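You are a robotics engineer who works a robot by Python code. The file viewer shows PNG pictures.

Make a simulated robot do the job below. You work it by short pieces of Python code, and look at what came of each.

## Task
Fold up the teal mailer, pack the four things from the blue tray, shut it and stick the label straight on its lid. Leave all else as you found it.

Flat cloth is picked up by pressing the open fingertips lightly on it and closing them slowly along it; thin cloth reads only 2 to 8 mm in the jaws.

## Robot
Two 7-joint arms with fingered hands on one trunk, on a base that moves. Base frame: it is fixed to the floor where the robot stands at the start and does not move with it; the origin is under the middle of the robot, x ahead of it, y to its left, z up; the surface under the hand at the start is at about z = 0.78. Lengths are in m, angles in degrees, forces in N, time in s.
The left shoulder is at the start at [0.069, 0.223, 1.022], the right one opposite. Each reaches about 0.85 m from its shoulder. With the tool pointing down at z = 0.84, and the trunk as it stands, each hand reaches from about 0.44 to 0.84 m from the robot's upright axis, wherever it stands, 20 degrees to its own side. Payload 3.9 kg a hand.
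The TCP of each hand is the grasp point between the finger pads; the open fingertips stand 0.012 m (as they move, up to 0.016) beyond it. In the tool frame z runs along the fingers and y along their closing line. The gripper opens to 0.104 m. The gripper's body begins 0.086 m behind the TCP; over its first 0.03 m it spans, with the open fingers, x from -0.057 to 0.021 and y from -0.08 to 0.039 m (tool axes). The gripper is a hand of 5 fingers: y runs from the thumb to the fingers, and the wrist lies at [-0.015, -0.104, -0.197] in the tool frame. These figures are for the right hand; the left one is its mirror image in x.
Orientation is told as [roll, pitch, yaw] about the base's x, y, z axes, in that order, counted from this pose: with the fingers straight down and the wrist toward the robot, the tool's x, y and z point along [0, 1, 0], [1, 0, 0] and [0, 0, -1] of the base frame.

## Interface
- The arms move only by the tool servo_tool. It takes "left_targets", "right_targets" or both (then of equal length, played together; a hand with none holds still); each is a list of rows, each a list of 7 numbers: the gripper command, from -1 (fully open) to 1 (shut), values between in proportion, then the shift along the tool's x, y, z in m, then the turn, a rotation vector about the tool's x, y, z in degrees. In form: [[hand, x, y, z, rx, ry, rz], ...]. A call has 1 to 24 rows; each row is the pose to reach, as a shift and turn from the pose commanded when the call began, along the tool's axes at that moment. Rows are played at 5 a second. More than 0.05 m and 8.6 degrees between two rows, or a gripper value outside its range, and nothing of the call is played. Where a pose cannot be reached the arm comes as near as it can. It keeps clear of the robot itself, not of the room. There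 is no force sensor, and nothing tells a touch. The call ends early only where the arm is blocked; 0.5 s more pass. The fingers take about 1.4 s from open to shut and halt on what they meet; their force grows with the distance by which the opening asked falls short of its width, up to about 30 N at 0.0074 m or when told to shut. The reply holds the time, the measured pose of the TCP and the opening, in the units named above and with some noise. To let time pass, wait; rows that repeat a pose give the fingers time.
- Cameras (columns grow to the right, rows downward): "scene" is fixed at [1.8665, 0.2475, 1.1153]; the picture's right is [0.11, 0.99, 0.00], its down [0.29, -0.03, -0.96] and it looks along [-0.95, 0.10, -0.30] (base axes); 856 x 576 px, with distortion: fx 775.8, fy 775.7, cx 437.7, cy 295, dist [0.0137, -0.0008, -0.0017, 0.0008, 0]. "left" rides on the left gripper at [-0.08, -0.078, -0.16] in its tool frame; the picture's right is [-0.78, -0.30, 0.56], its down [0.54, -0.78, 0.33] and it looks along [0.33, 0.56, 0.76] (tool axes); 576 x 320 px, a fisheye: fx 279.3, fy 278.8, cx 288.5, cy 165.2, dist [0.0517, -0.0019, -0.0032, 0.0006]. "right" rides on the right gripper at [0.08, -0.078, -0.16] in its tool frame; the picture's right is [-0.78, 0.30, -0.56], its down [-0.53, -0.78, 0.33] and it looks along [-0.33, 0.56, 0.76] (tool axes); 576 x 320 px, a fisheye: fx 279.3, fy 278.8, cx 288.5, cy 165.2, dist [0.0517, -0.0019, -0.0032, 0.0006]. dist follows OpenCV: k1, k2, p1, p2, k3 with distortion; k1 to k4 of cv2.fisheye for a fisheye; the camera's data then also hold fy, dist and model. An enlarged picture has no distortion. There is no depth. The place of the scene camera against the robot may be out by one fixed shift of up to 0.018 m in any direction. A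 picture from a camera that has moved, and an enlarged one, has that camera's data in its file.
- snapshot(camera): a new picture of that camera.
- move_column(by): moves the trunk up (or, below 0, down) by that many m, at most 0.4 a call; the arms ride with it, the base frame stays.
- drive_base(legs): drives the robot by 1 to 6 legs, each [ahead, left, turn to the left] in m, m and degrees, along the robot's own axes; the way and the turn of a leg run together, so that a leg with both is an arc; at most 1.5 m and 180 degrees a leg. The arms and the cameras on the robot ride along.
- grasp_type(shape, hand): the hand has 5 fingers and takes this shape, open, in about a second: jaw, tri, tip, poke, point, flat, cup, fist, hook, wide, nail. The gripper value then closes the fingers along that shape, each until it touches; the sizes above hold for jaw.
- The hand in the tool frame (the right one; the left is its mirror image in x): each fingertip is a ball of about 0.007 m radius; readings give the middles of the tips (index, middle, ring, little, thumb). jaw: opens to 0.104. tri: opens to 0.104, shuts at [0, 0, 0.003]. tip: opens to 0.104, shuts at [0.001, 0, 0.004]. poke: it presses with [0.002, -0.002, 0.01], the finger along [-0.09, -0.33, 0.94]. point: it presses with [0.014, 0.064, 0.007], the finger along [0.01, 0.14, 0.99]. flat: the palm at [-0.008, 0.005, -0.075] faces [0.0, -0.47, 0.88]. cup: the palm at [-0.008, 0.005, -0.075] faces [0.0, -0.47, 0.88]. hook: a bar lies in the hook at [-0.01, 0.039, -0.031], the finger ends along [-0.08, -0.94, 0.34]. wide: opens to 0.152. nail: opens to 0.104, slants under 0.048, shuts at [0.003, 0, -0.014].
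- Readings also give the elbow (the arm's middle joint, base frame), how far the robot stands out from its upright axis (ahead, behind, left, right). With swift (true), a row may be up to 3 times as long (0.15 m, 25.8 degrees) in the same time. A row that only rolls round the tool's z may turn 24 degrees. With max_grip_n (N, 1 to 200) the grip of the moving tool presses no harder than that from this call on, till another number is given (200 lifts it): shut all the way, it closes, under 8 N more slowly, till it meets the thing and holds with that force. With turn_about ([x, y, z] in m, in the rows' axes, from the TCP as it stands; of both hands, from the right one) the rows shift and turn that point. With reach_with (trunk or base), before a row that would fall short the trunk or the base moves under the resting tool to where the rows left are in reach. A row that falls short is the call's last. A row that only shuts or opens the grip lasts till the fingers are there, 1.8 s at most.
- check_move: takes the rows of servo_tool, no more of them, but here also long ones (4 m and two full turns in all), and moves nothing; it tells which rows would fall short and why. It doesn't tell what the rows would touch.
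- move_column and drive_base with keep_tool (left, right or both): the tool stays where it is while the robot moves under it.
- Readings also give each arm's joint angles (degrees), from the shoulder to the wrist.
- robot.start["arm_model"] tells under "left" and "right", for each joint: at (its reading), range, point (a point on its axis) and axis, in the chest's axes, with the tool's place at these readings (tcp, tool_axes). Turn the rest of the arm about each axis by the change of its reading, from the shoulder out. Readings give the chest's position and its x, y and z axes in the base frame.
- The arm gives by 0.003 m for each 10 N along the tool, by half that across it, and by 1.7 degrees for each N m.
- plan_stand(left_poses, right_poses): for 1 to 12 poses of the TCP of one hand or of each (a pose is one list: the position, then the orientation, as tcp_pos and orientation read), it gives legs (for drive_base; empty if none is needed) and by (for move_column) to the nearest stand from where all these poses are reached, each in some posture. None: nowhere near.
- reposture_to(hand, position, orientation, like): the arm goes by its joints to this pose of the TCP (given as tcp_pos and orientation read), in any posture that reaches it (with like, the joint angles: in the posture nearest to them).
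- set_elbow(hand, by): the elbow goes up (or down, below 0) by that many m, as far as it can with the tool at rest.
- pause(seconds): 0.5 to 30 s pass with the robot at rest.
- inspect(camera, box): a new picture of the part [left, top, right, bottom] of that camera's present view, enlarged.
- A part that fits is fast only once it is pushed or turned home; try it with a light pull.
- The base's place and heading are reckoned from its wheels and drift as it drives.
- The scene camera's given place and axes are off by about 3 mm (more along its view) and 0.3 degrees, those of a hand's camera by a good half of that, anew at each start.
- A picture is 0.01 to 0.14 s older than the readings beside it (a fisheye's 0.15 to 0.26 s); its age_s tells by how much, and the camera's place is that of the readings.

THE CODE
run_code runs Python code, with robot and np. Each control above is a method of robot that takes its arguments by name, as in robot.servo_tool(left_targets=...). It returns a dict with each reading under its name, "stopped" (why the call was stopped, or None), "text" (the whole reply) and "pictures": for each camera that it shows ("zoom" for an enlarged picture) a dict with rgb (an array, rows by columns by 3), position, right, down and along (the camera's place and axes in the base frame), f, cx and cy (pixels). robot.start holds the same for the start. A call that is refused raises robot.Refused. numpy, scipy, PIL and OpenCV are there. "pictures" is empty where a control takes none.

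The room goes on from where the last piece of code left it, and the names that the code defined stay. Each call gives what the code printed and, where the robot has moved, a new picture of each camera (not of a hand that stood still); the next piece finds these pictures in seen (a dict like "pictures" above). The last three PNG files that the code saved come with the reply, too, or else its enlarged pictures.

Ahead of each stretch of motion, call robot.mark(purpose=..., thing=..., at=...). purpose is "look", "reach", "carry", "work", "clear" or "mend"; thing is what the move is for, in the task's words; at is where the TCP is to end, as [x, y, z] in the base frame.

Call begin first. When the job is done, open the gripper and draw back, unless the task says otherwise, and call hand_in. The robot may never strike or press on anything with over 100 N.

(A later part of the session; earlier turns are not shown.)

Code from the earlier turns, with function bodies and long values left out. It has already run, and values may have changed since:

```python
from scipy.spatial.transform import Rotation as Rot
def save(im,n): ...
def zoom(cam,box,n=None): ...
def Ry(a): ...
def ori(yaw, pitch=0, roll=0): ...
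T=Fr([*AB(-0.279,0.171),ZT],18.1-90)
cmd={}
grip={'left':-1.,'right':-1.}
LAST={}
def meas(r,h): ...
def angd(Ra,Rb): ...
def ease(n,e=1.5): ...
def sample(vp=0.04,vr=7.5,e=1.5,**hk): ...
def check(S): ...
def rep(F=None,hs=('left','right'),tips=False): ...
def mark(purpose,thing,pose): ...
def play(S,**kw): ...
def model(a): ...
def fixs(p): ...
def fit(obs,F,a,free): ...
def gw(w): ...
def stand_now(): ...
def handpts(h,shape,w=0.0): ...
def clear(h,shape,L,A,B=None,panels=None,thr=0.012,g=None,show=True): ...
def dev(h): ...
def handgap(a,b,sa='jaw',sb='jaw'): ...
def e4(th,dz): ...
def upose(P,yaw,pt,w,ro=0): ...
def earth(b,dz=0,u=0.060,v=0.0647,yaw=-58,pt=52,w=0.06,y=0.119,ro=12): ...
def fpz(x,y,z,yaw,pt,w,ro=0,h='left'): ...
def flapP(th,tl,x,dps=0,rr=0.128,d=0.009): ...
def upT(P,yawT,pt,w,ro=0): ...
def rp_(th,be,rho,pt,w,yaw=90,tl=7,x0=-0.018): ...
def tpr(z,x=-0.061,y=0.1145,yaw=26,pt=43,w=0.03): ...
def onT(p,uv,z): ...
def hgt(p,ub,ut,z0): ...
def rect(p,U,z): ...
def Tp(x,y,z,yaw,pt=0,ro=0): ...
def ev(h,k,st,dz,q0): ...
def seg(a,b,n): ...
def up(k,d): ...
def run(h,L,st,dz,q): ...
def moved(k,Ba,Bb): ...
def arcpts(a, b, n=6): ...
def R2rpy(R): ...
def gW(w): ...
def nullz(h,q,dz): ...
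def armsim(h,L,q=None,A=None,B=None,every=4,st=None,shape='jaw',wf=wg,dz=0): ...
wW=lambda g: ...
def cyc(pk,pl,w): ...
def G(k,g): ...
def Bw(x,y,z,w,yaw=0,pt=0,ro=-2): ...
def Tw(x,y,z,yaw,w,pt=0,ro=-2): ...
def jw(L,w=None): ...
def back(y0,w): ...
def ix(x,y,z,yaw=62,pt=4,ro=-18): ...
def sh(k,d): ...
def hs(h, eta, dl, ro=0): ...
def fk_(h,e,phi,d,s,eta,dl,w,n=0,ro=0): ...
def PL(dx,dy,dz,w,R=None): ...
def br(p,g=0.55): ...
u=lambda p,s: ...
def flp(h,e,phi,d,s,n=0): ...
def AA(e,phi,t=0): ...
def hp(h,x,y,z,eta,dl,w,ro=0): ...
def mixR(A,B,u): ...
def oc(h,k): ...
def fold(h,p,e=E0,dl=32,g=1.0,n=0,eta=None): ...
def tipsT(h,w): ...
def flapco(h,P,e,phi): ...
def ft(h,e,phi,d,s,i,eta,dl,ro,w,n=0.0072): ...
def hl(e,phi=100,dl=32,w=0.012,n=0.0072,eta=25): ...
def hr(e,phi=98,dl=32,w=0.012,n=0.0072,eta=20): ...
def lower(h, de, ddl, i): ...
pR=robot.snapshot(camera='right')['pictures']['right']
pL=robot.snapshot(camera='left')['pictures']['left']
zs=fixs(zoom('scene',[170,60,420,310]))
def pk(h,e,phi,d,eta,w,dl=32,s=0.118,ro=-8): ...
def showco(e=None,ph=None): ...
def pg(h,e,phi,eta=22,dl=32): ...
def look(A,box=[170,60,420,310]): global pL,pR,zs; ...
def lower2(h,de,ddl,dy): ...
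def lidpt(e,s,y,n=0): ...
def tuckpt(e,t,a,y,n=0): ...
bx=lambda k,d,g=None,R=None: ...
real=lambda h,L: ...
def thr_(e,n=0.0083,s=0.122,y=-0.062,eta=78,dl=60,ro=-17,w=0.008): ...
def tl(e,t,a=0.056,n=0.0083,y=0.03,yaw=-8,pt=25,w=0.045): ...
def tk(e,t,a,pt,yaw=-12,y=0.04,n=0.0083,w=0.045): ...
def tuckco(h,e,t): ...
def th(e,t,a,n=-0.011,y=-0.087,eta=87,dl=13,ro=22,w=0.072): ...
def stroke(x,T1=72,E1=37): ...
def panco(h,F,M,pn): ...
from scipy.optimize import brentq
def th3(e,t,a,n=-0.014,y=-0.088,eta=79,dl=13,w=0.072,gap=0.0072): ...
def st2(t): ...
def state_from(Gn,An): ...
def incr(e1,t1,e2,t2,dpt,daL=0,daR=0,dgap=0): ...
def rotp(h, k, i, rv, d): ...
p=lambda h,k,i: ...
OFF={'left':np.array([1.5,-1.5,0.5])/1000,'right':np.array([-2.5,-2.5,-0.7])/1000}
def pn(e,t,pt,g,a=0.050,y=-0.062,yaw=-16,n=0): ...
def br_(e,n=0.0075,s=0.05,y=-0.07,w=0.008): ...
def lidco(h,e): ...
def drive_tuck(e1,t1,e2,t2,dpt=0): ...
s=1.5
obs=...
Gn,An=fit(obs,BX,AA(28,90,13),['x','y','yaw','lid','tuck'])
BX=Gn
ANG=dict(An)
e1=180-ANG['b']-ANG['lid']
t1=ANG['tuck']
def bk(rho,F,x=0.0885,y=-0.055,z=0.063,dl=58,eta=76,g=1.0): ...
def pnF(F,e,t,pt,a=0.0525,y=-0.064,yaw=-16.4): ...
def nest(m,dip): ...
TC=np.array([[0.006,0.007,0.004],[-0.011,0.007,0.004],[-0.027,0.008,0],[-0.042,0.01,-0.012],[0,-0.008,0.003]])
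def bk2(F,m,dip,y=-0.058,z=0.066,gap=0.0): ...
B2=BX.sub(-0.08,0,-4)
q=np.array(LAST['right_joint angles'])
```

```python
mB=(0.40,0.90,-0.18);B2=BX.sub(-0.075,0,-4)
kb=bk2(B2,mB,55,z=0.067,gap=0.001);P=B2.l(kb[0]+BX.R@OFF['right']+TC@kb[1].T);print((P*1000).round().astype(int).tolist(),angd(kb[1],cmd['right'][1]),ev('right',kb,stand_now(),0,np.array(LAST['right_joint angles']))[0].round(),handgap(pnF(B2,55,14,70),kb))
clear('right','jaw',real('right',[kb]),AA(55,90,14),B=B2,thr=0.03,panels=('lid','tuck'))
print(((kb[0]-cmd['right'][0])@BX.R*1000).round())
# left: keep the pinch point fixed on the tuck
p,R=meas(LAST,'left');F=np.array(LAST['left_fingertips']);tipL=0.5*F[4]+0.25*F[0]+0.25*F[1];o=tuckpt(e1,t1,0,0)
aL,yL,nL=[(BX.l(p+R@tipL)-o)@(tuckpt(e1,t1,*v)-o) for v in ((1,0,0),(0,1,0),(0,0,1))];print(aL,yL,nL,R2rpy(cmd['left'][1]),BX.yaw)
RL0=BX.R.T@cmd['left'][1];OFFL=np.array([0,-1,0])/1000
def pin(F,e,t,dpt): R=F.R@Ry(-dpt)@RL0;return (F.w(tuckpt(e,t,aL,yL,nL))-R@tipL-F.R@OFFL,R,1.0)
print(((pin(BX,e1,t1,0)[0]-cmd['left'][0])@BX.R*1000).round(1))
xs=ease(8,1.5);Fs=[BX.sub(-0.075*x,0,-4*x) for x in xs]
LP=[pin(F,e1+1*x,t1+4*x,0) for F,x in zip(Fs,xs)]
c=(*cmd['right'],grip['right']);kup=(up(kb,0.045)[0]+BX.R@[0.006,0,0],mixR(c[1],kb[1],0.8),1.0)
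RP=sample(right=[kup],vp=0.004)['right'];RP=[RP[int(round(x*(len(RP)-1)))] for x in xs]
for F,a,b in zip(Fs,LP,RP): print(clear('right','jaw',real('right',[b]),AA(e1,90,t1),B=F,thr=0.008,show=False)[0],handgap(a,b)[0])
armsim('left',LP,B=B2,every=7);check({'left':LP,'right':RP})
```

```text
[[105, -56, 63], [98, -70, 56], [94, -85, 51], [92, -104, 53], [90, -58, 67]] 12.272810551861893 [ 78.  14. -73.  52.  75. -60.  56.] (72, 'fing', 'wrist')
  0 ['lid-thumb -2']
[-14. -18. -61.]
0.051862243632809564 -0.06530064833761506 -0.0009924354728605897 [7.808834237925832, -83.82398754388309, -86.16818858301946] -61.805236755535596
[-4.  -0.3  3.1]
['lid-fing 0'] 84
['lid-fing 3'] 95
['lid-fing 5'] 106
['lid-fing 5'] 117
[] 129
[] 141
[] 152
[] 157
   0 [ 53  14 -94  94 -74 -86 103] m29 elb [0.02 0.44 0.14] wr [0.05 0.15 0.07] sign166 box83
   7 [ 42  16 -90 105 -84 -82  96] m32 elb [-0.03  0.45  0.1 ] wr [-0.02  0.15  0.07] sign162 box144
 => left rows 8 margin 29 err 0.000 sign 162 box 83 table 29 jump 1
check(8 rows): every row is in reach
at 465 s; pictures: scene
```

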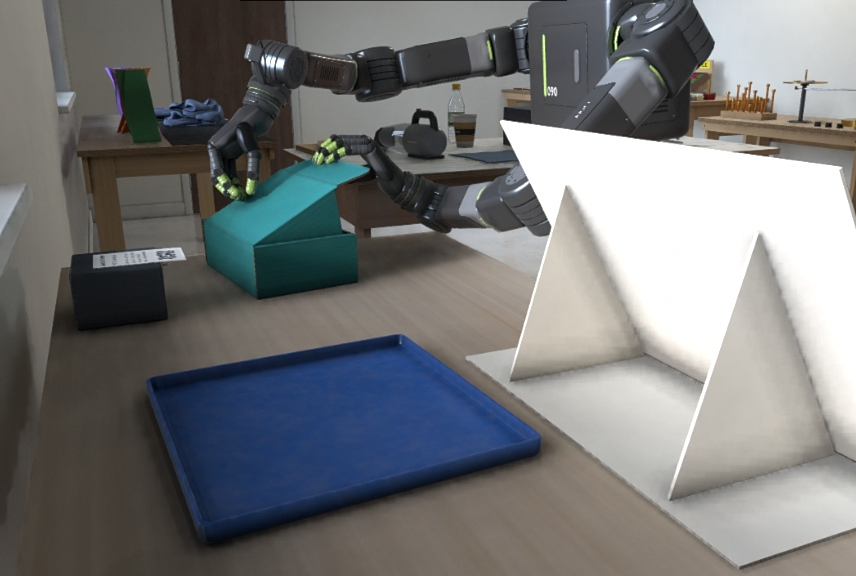

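```python
LP=[pin(F,e1+1*x,t1+4*x,-4*x) for F,x in zip(Fs,xs)]
RP=[bx(k,[0.002*min(1,i),0,0.002*min(1,i+1)]) for i,k in enumerate(RP)]
mark('mend','teal mailer',LP[-1])
r=play({'left':LP,'right':RP});BXo=BX;BX=B2;rep(BX);look(AA(e1+1,90,t1+4),[220,120,450,310])
```

```text
left t 467.3 tcp [-109.2  -66.   157. ] dev mm [-0.7 -2.  -0.1] deg 0.2 w 0.0064 q [ 50  16 -98 107 -74 -90  95] elb [0.   0.45 0.12]
right t 467.3 tcp [105.  -60.3 114.3] dev mm [-0.5 -2.3  0.3] deg 0.3 w 0.0 q [ 82  15 -72  55  74 -65  61] elb [ 0.08 -0.13  0.29]
at 467 s; pictures: scene, right, left, rl.png, s.png
```

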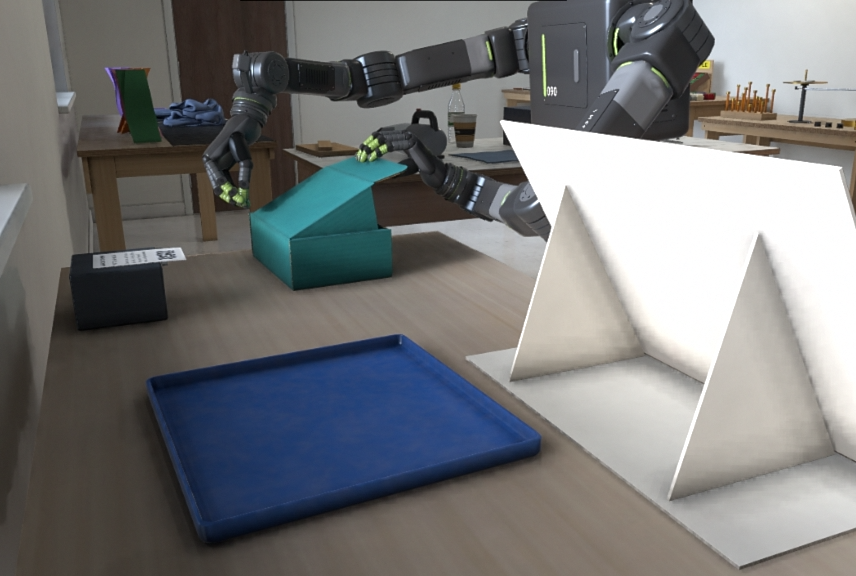

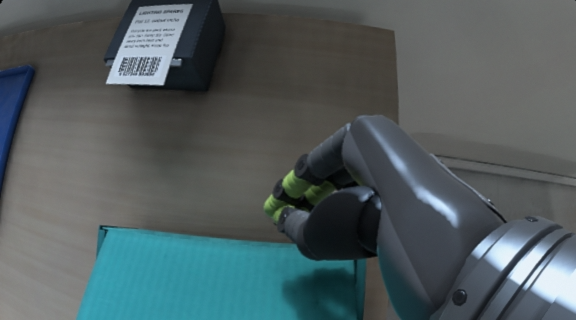

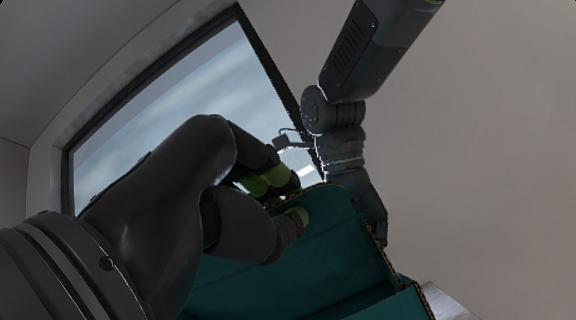

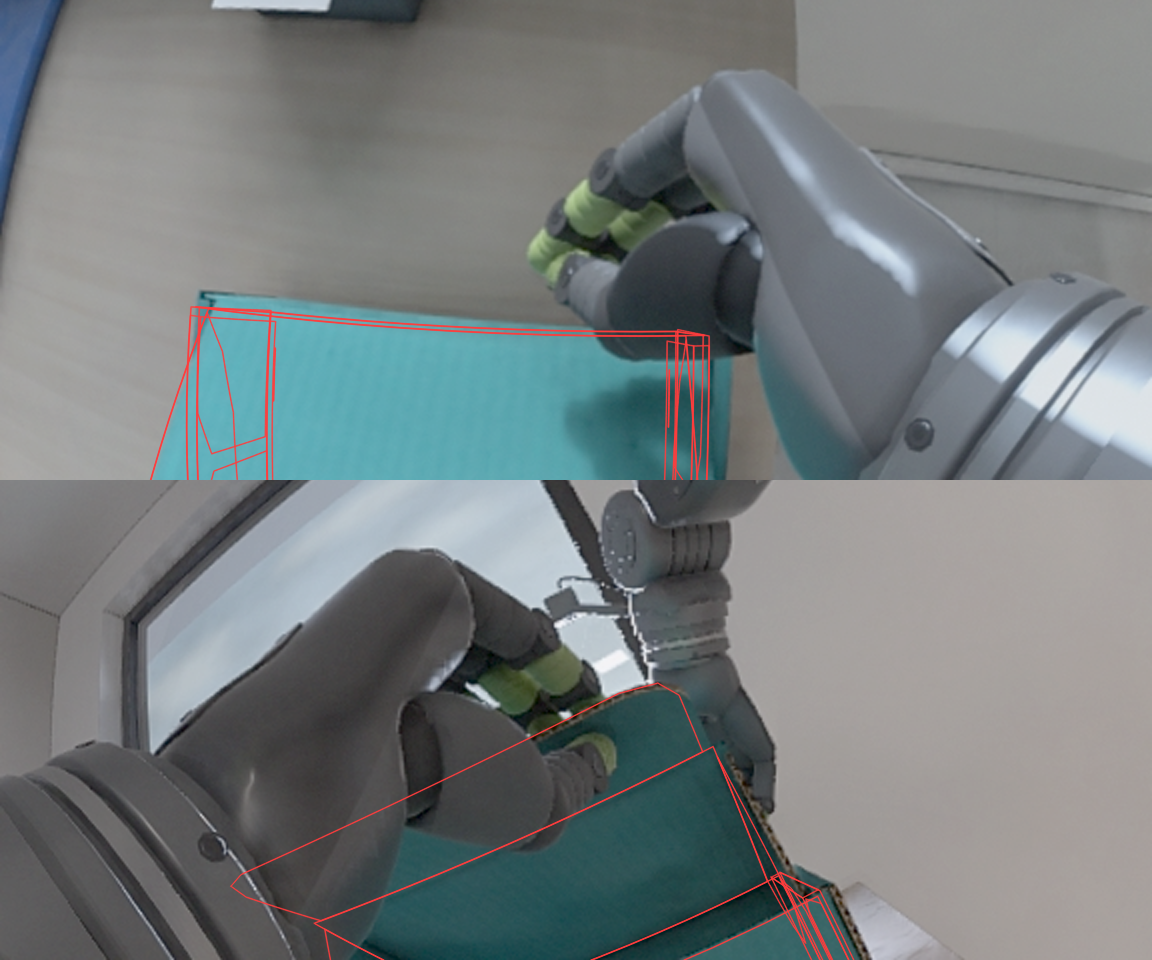

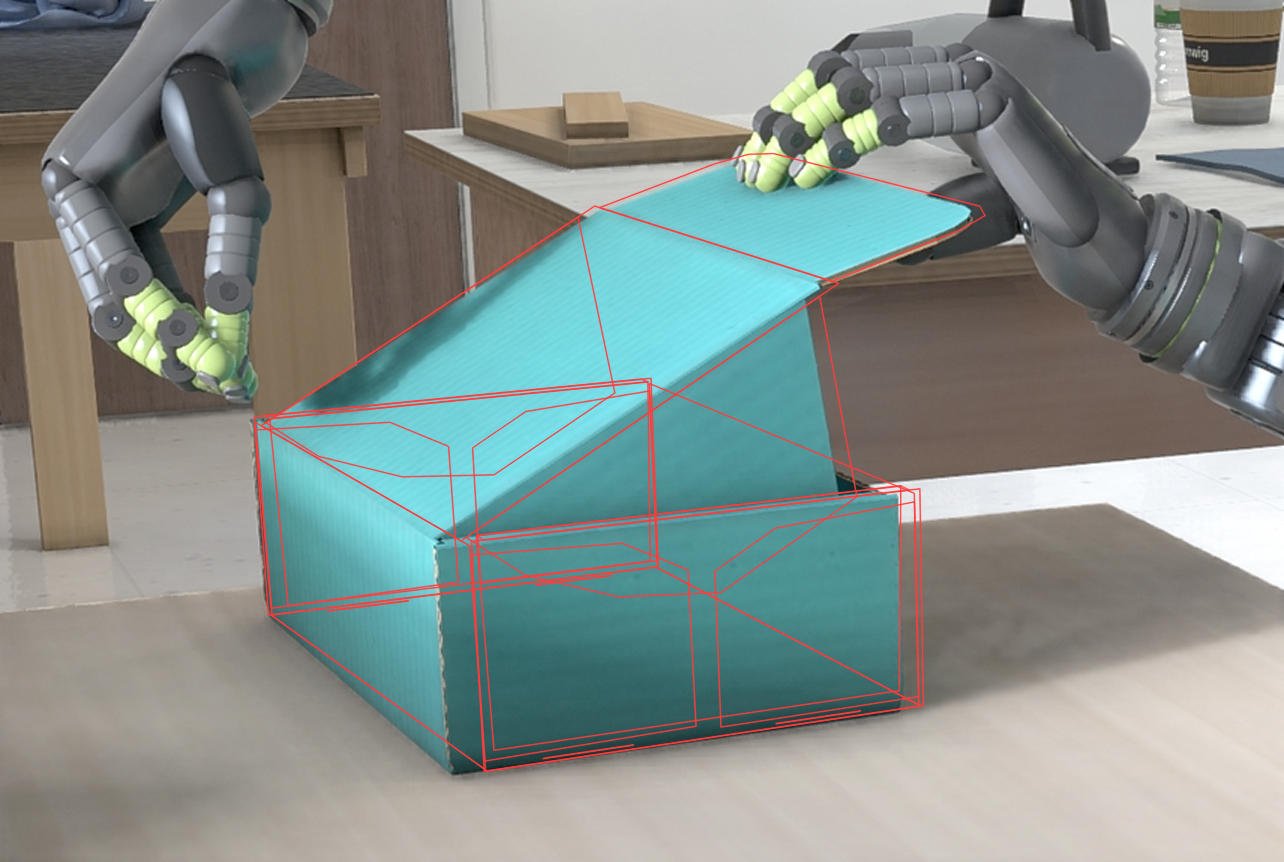

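```python
s=1.5
obs=[(zs,u((453,773),s),'sl',0),(zs,u((436,546),s),'sl',1),(zs,u((896,495),s),'sl',2),(zs,u((899,710),s),'sl',3),(zs,u((251,421),s),'sr',2),(zs,u((268,612),s),'sr',3),(zs,u((821,286),s),'lid',2),(zs,u((900,256),s),'tuck',(6,7)),(zs,u((900,186),s),'tuck',(3,4)),(zs,u((400,334),s),'lid',(0,1)),(pL,u((722,432),2),'lid',1),(pL,u((830,564),2),'sr',1),(pR,u((201,453),2),'sl',1),(pR,u((480,480),2),'b',(1,2)),(pR,u((729,590),2),'sr',(1,2))]
Gn,An=fit(obs,BX,AA(28,90,12),['x','y','yaw','lid','tuck'])
BX=Gn;ANG=dict(An);e1=180-ANG['b']-ANG['lid'];t1=ANG['tuck'];print(e1,t1,tuckco('left',e1,t1));rep(BX,('right',),tips=True)
def setpin(e,t):
    global tipL,aL,yL,nL,RL0,OFFL
    p,R=meas(LAST,'left');F=np.array(LAST['left_fingertips']);tipL=0.5*F[4]+0.25*F[0]+0.25*F[1];o=tuckpt(e,t,0,0)
    aL,yL,nL=[(BX.l(p+R@tipL)-o)@(tuckpt(e,t,*v)-o) for v in ((1,0,0),(0,1,0),(0,0,1))];RL0=BX.R.T@cmd['left'][1];OFFL=dev('left')/1000
setpin(e1,t1);OFF['right']=np.array([-0.5,-2.5,0])/1000
kb=bk2(BX,mB,55,y=-0.06,z=0.066,gap=0.0015);print(((kb[0]-cmd['right'][0])@BX.R*1000).round())
xs=ease(10,1.5);LP=[pin(BX,e1+(55-e1)*x,t1+4*x,-3*x) for x in xs]
RP=sample(right=[bx(kb,[0.005,0,0.02]),kb],vp=0.009)['right'];RP=(RP+[kb]*10)[:10];print(len(RP),[handgap(a,b)[0] for a,b in zip(LP,RP)])
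armsim('left',LP,every=0)
mark('mend','teal mailer lid',LP[-1])
r=play({'left':LP,'right':RP});rep(BX,tips=True);look(AA(55,90,t1+4),[220,70,450,310])
```

```text
fit {'x': 3.6, 'y': -5.1, 'yaw': -2.0, 'lid': 1.4, 'tuck': -4.3} -> {'lid': 64.3, 'tuck': 7.7} T [0.2865 0.1715] 4.5 res [-0.2 -1.6  1.  -2.3 -0.1 -1.9  0.2 -1.2 -0.5 -3.1 -1.6 -0.7 -0.8  2.3
  1.4  0.8 -0.2  0.2 -1.2 -1.8  1.3  1.4 -0.5 -2.  -2.4]
26.626854592966282 7.668617950530533 [[55.0, -73.0, 3.0], [50.0, -55.0, 5.0], [47.0, -38.0, 4.0], [57.0, -22.0, 5.0], [54.0, -66.0, -7.0]]
right t 467.3 tcp [103.2 -51.5 114.3] dev mm [-0.4 -2.3  0.3] deg 0.3 w 0.0 q [ 82  15 -72  55  74 -65  61] elb [ 0.08 -0.13  0.29]
   tips [[110.0, -45.6, 113.1], [101.3, -59.5, 105.5], [96.0, -73.7, 101.0], [93.4, -93.7, 102.1], [104.9, -52.9, 113.1]]
[ -5. -12. -48.]
10 [157, 148, 138, 128, 115, 102, 92, 85, 78, 75]
 => left rows 10 margin 26 err 0.000 sign 154 box 85 table 48 jump 2
left t 469.7 tcp [-49.1 -64.1 235.2] dev mm [ 0.6 -1.2  1.3] deg 0.3 w 0.0064 q [ 59  17 -88 112 -59 -83  90] elb [0.04 0.46 0.17]
   tips [[-44.6, -72.4, 245.1], [-41.5, -52.9, 242.6], [-39.5, -37.4, 242.5], [-47.6, -20.2, 246.7], [-50.1, -66.1, 234.7]]
right t 469.7 tcp [ 97.6 -63.9  66.2] dev mm [-0.6 -2.8  0.7] deg 0.2 w 0.0 q [ 77  16 -72  54  73 -61  58] elb [ 0.07 -0.14  0.26]
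   tips [[106.6, -57.6, 63.4], [97.5, -67.9, 59.3], [90.2, -85.9, 52.6], [87.7, -106.0, 53.5], [99.3, -63.4, 65.0]]
at 470 s; pictures: scene, right, left, rl.png, s.png
```

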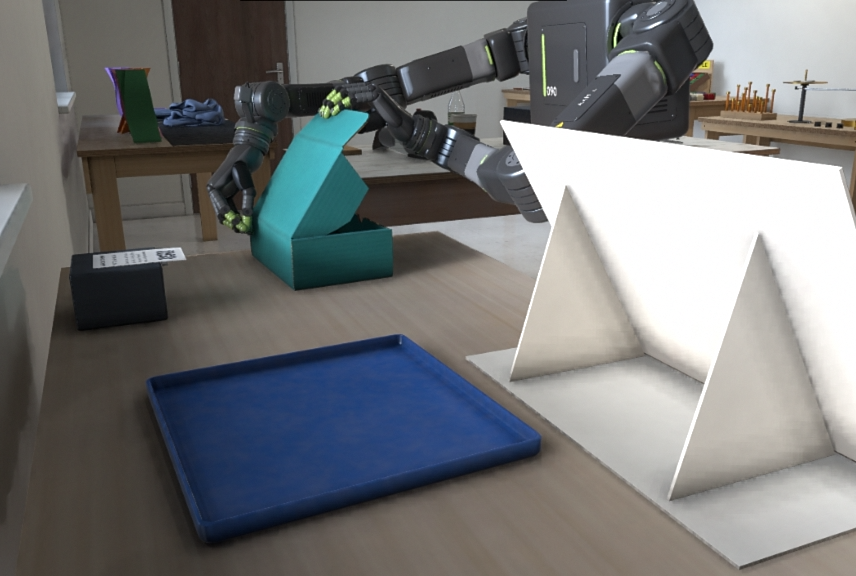

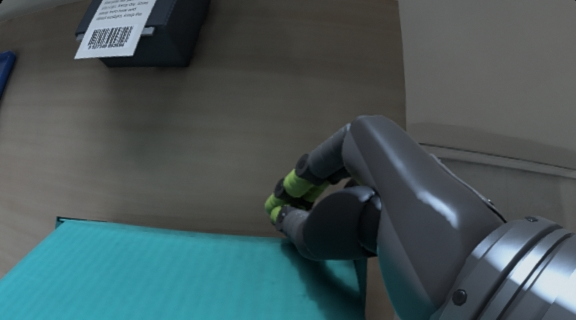

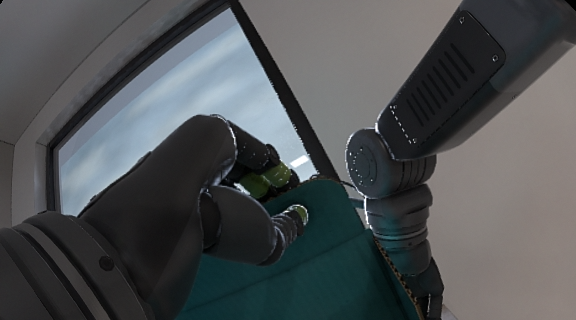

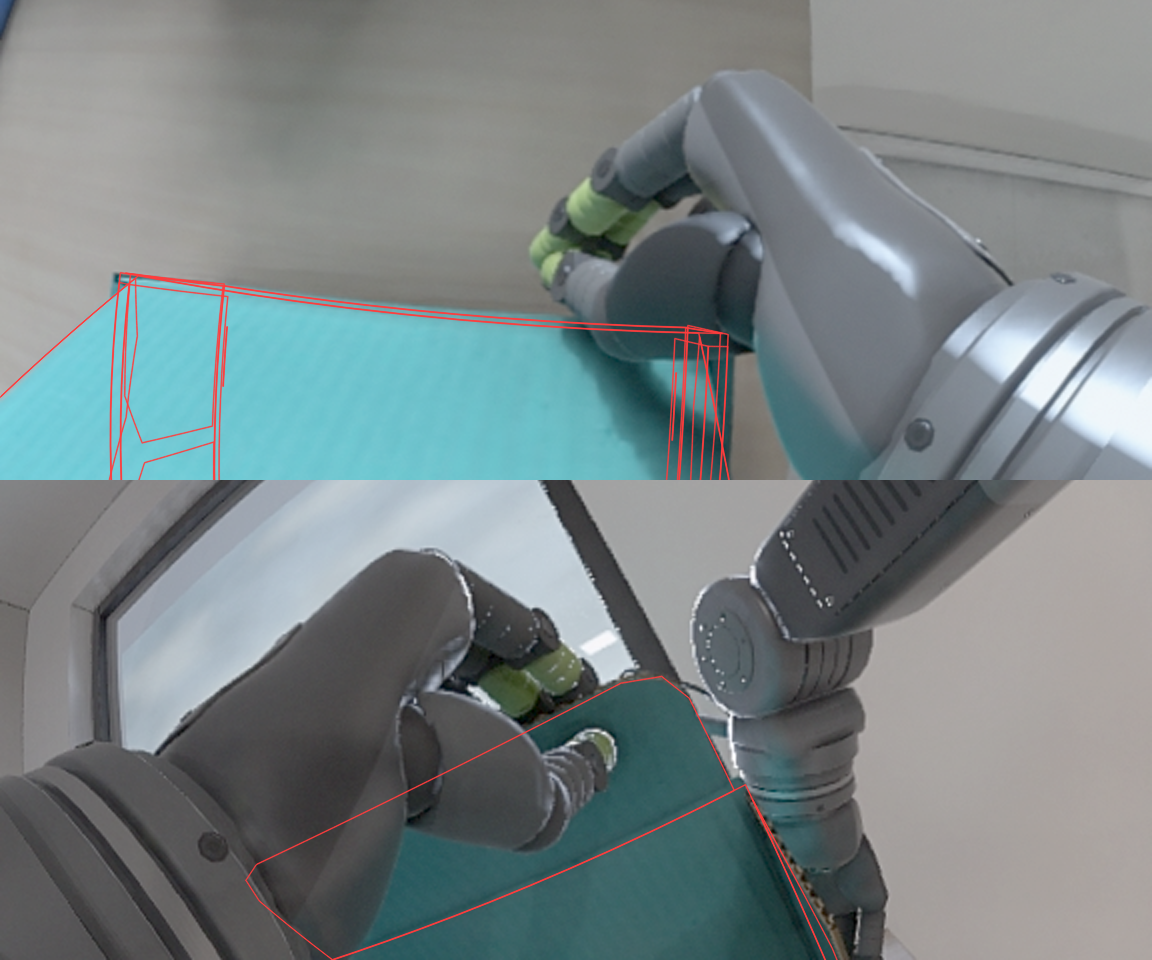

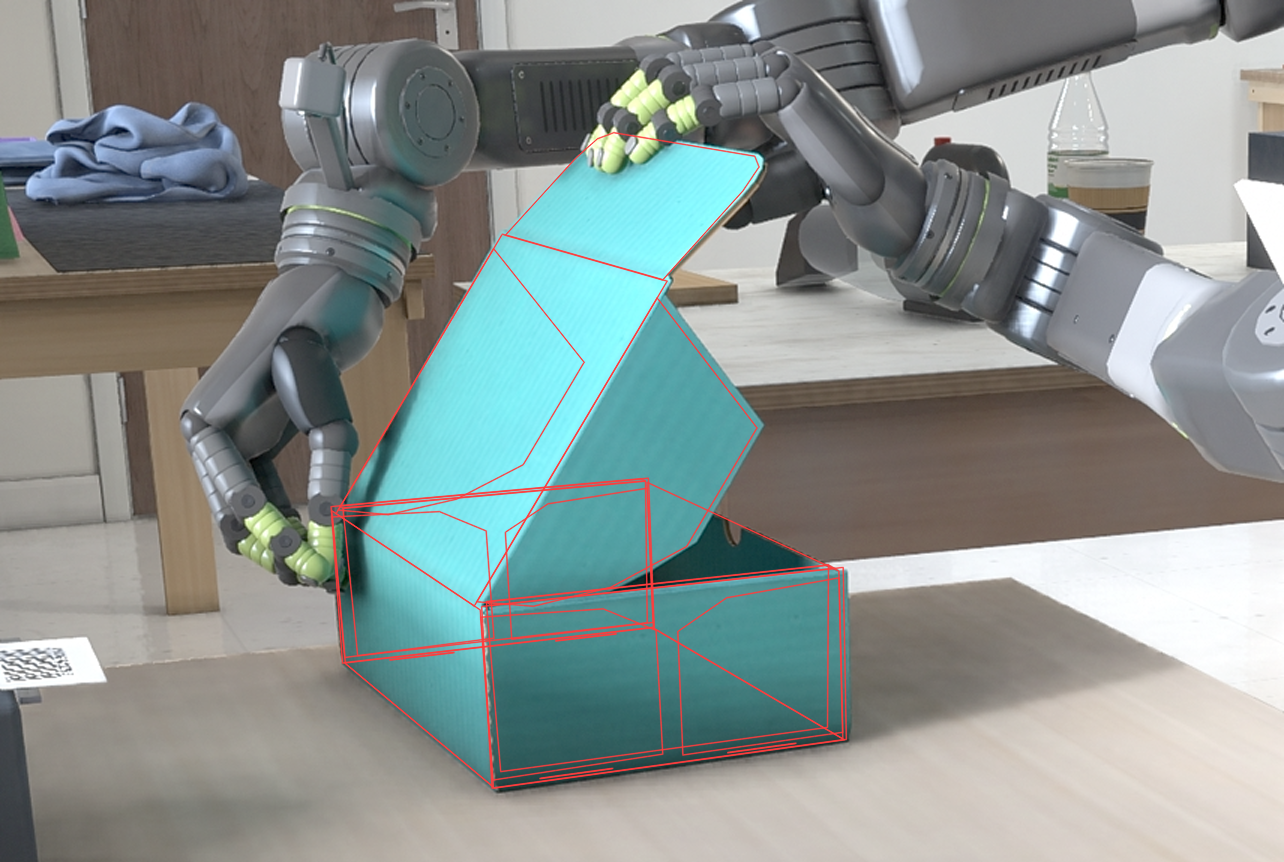

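```python
e1,t1=55,12;setpin(e1,t1);print(aL,yL,nL)
r=play({'right':[bx((*cmd['right'],0),[-0.002,0,0.003],gw(0.003))]})
xs=ease(11,1.5);LP=[pin(BX,e1-1.5*x,t1+(58-t1)*x**1.15,21*min(1,1.6*x)) for x in xs]
armsim('left',LP,every=5);print([handgap(a,(*cmd['right'],1))[0] for a in LP]);clear('left','jaw',LP[-1:],AA(53.5,90,58),thr=0.03);check({'left':LP})
mark('work','teal mailer tuck flap',LP[-1])
r=play({'left':LP},max_grip_n=200);rep(BX,tips=True);look(AA(53.5,90,58),[220,70,450,310])
```

```text
0.0531709198069866 -0.06438455242192846 0.0009396437360575248
   0 [ 58  17 -88 111 -61 -82  91] m32 elb [0.03 0.46 0.16] wr [0.03 0.16 0.17] sign148 box76
   5 [ 52  17 -91  98 -86 -81 101] m33 elb [0.01 0.45 0.14] wr [0.05 0.16 0.09] sign154 box86
   10 [ 47  16 -88  94 -94 -80 105] m34 elb [-0.01  0.45  0.12] wr [0.05 0.16 0.06] sign161 box103
 => left rows 11 margin 32 err 0.000 sign 148 box 76 table 17 jump 5
[75, 77, 80, 82, 85, 88, 91, 93, 96, 98, 99]
  0 ['tuck-fing -6']
check(11 rows): every row is in reach
left t 473.3 tcp [-70.1 -64.9 194.9] dev mm [-3.9 -2.1  4.2] deg 1.0 w 0.0065 q [ 55  15 -98  94 -87 -88 105] elb [0.02 0.45 0.15]
   tips [[-69.5, -72.9, 205.9], [-65.7, -57.5, 206.2], [-62.1, -38.9, 207.0], [-72.6, -22.0, 207.0], [-71.8, -66.7, 194.4]]
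right t 473.3 tcp [ 96.  -64.7  71. ] dev mm [-0.2 -3.6  2.5] deg 0.3 w 0.0031 q [ 77  16 -71  54  73 -61  59] elb [ 0.07 -0.14  0.26]
   tips [[104.5, -59.4, 67.5], [98.4, -73.0, 59.8], [93.8, -87.7, 54.2], [90.9, -108.6, 56.4], [89.9, -61.1, 72.4]]
at 473 s; pictures: scene, right, left, rl.png, s.png
```

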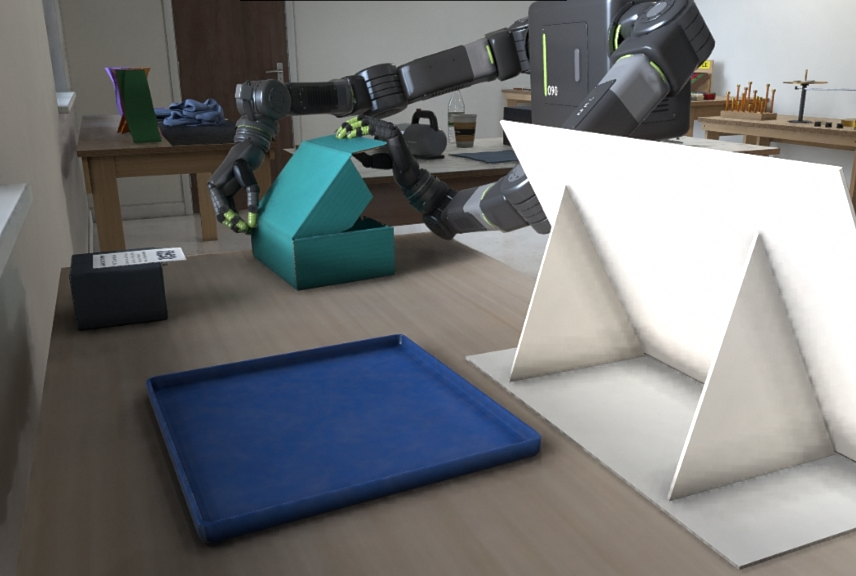

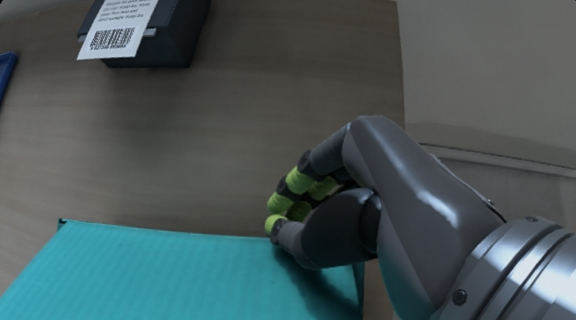

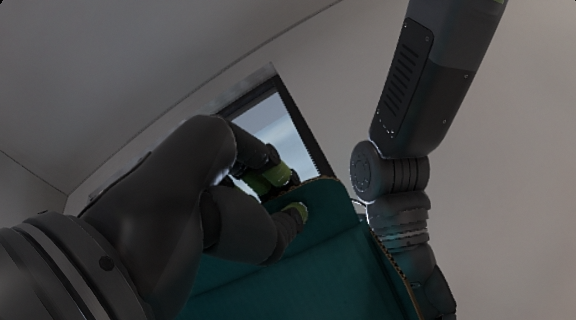

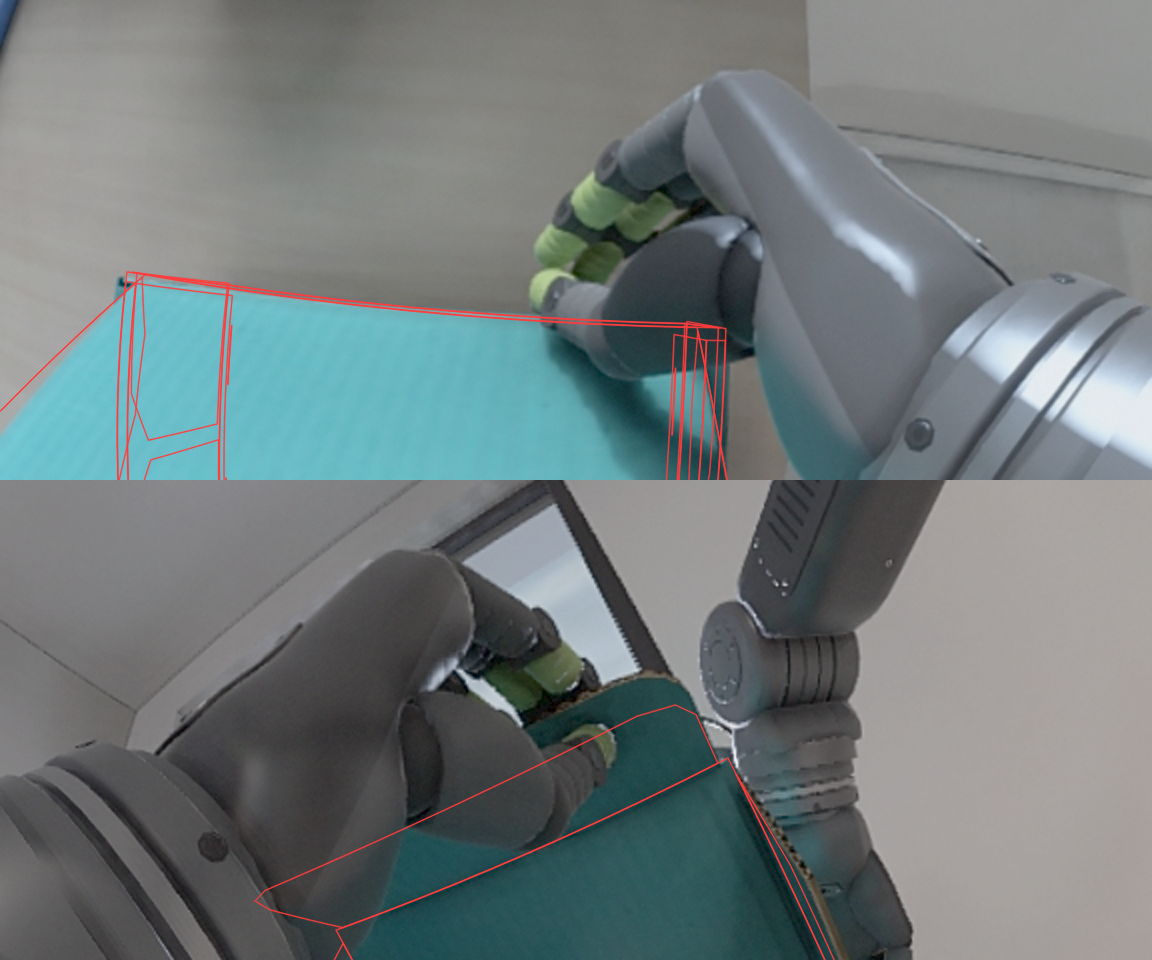

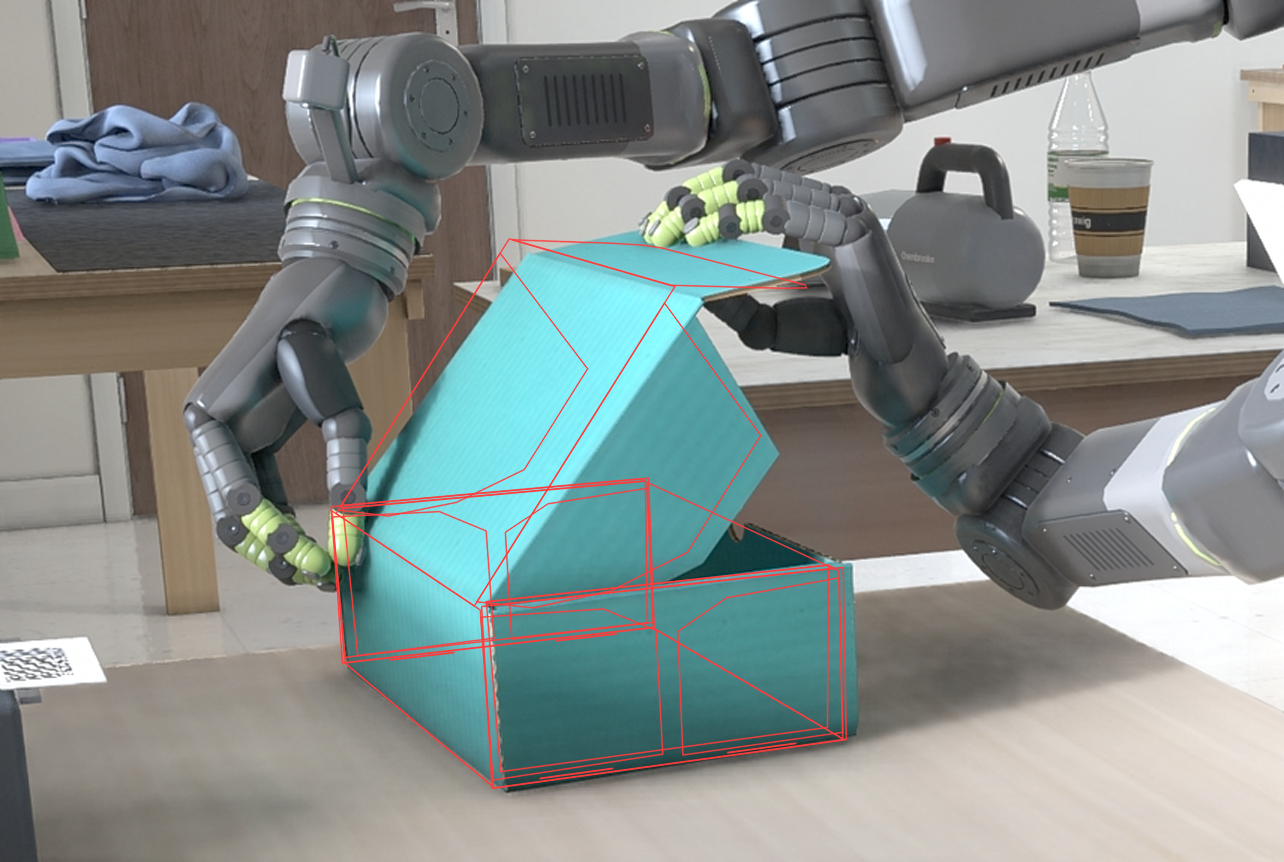

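```python
s=1.5
obs=[(zs,u((506,790),s),'sl',0),(zs,u((492,607),s),'sl',1),(zs,u((851,564),s),'sl',2),(zs,u((857,735),s),'sl',3),(zs,u((702,300),s),'lid',2),(zs,u((528,254),s),'lid',1),(zs,u((778,453),s),'dl',4),(zs,u((780,283),s),'tuck',(6,7)),(zs,u((780,247),s),'tuck',(3,4)),(pL,u((728,437),2),'lid',1),(pR,u((119,440),2),'sl',1),(pR,u((450,472),2),'b',(1,2)),(pR,u((727,590),2),'sr',(1,2))]
Gn,An=fit(obs,BX,AA(49,90,40),['x','y','yaw','lid','tuck','pitch','z'])
M=model(An);print(panco('left',Gn,M,'tuck'),M['base'].round(3))
p,R=meas(LAST,'left');print('wrist',T.l(p+R@[0.015,-0.104,-0.197]),R2rpy(R))
zw=fixs(zoom('scene',[390,180,500,270]));save(zw['rgb'],'w.png')
```

```text
fit {'x': -2.8, 'y': 0.0, 'yaw': 0.9, 'lid': -0.1, 'tuck': 0.0, 'pitch': 0.4, 'z': 0.6} -> {'lid': 41.8, 'tuck': 40.0, 'pitch': 0.4, 'z': 0.001} T [0.2837 0.1713] 5.4 res [-0.8 -1.2  0.1 -0.5 -0.3 -0.5 -1.1 -0.3  0.5  0.3 -0.3 -1.  -0.2  0.6
  1.4  0.8  1.3  1.6  1.3  0.5 -2.4 -2.8]
[[50.0, -72.0, 4.0], [46.0, -56.0, 5.0], [42.0, -38.0, 7.0], [53.0, -21.0, 5.0], [50.0, -66.0, -7.0]] [[-0.079 -0.118  0.002]
 [ 0.079 -0.118  0.001]
 [ 0.079  0.118  0.001]
 [-0.079  0.118  0.002]]
wrist [0.04879675 0.15687562 0.06499533] [151.29999999999995, -80.49999999999999, 126.20000000000003]
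at 473 s; pictures: w.png
```

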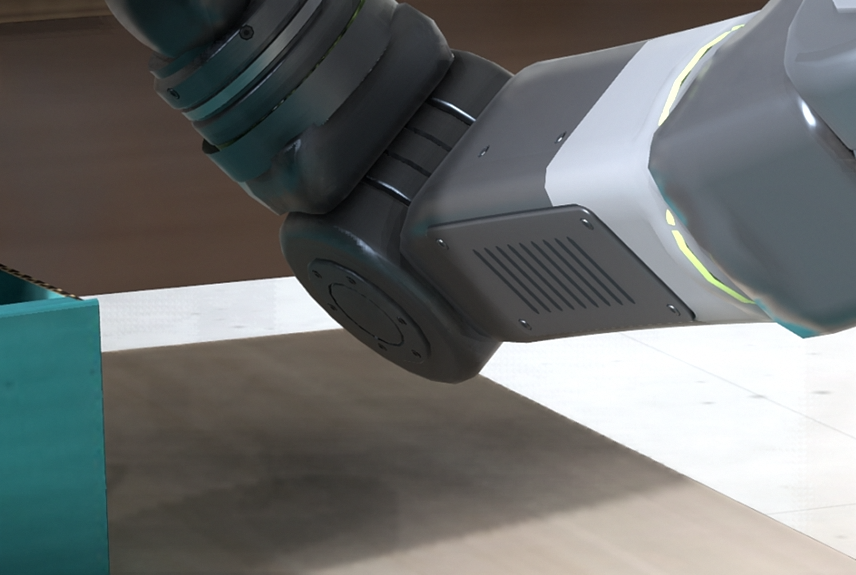

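```python
BX=Gn;ANG=dict(An,pitch=0,z=0);e1=180-ANG['b']-ANG['lid']+0.4;t1=ANG['tuck'];setpin(e1,t1);print(e1,t1,aL,nL,OFFL)
def wz(k): return T.l(k[0]+BX.R@OFFL+k[1]@[0.015,-0.104,-0.197])[2]
def pinw(e,t,zw):
    return pin(BX,e,t,brentq(lambda d:wz(pin(BX,e,t,d))-zw,-40,20))
xs=ease(10,1.5);LP=[pinw(e1+(56-e1)*x,t1+(87-t1)*x,0.0655+0.005*min(1,3*x)) for x in xs]
print([round(angd(k[1],cmd['left'][1])) for k in LP],((LP[-1][0]-cmd['left'][0])@BX.R*1000).round());armsim('left',LP,every=9);clear('left','jaw',LP[-1:],AA(56,90,87),thr=0.03)
mark('work','teal mailer tuck flap',LP[-1])
r=play({'left':LP[:6]});r=play({'left':LP[6:]},max_grip_n=16);rep(BX,tips=True);look(AA(56,90,87),[220,70,450,310])
```

```text
49.468073374223366 40.02765790611884 0.04838084874264128 -0.0009944551353871702 [-0.0039052  -0.00201096  0.0042006 ]
[0, 1, 3, 4, 5, 6, 6, 7, 8, 8] [ 20.  -0. -22.]
   0 [ 54  15 -97  93 -88 -87 106] m27 elb [0.02 0.45 0.14] wr [0.05 0.16 0.06] sign160 box106
   9 [ 46  16 -86  93 -87 -77 106] m37 elb [-0.01  0.45  0.12] wr [0.05 0.16 0.07] sign163 box106
 => left rows 10 margin 27 err 0.000 sign 159 box 106 table 16 jump 1
  0 ['tuck-fing -8']
left t 476.4 tcp [-49.6 -62.5 176.5] dev mm [-5.1 -0.7  7.8] deg 2.0 w 0.0069 q [ 55  15 -97  94 -81 -87 106] elb [0.02 0.45 0.14]
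   tips [[-48.6, -69.5, 184.0], [-43.4, -51.9, 188.2], [-41.2, -35.9, 190.0], [-49.9, -18.1, 185.3], [-48.7, -61.4, 171.1]]
right t 476.4 tcp [ 99.1 -65.6  71.2] dev mm [ 1.1 -2.8  2.7] deg 0.3 w 0.0019 q [ 77  16 -71  54  73 -61  59] elb [ 0.07 -0.14  0.26]
   tips [[107.6, -60.5, 67.7], [101.3, -73.9, 60.0], [96.4, -88.6, 54.4], [93.2, -109.4, 56.6], [90.8, -61.5, 72.2]]
at 476 s; pictures: scene, left, rl.png, s.png
```

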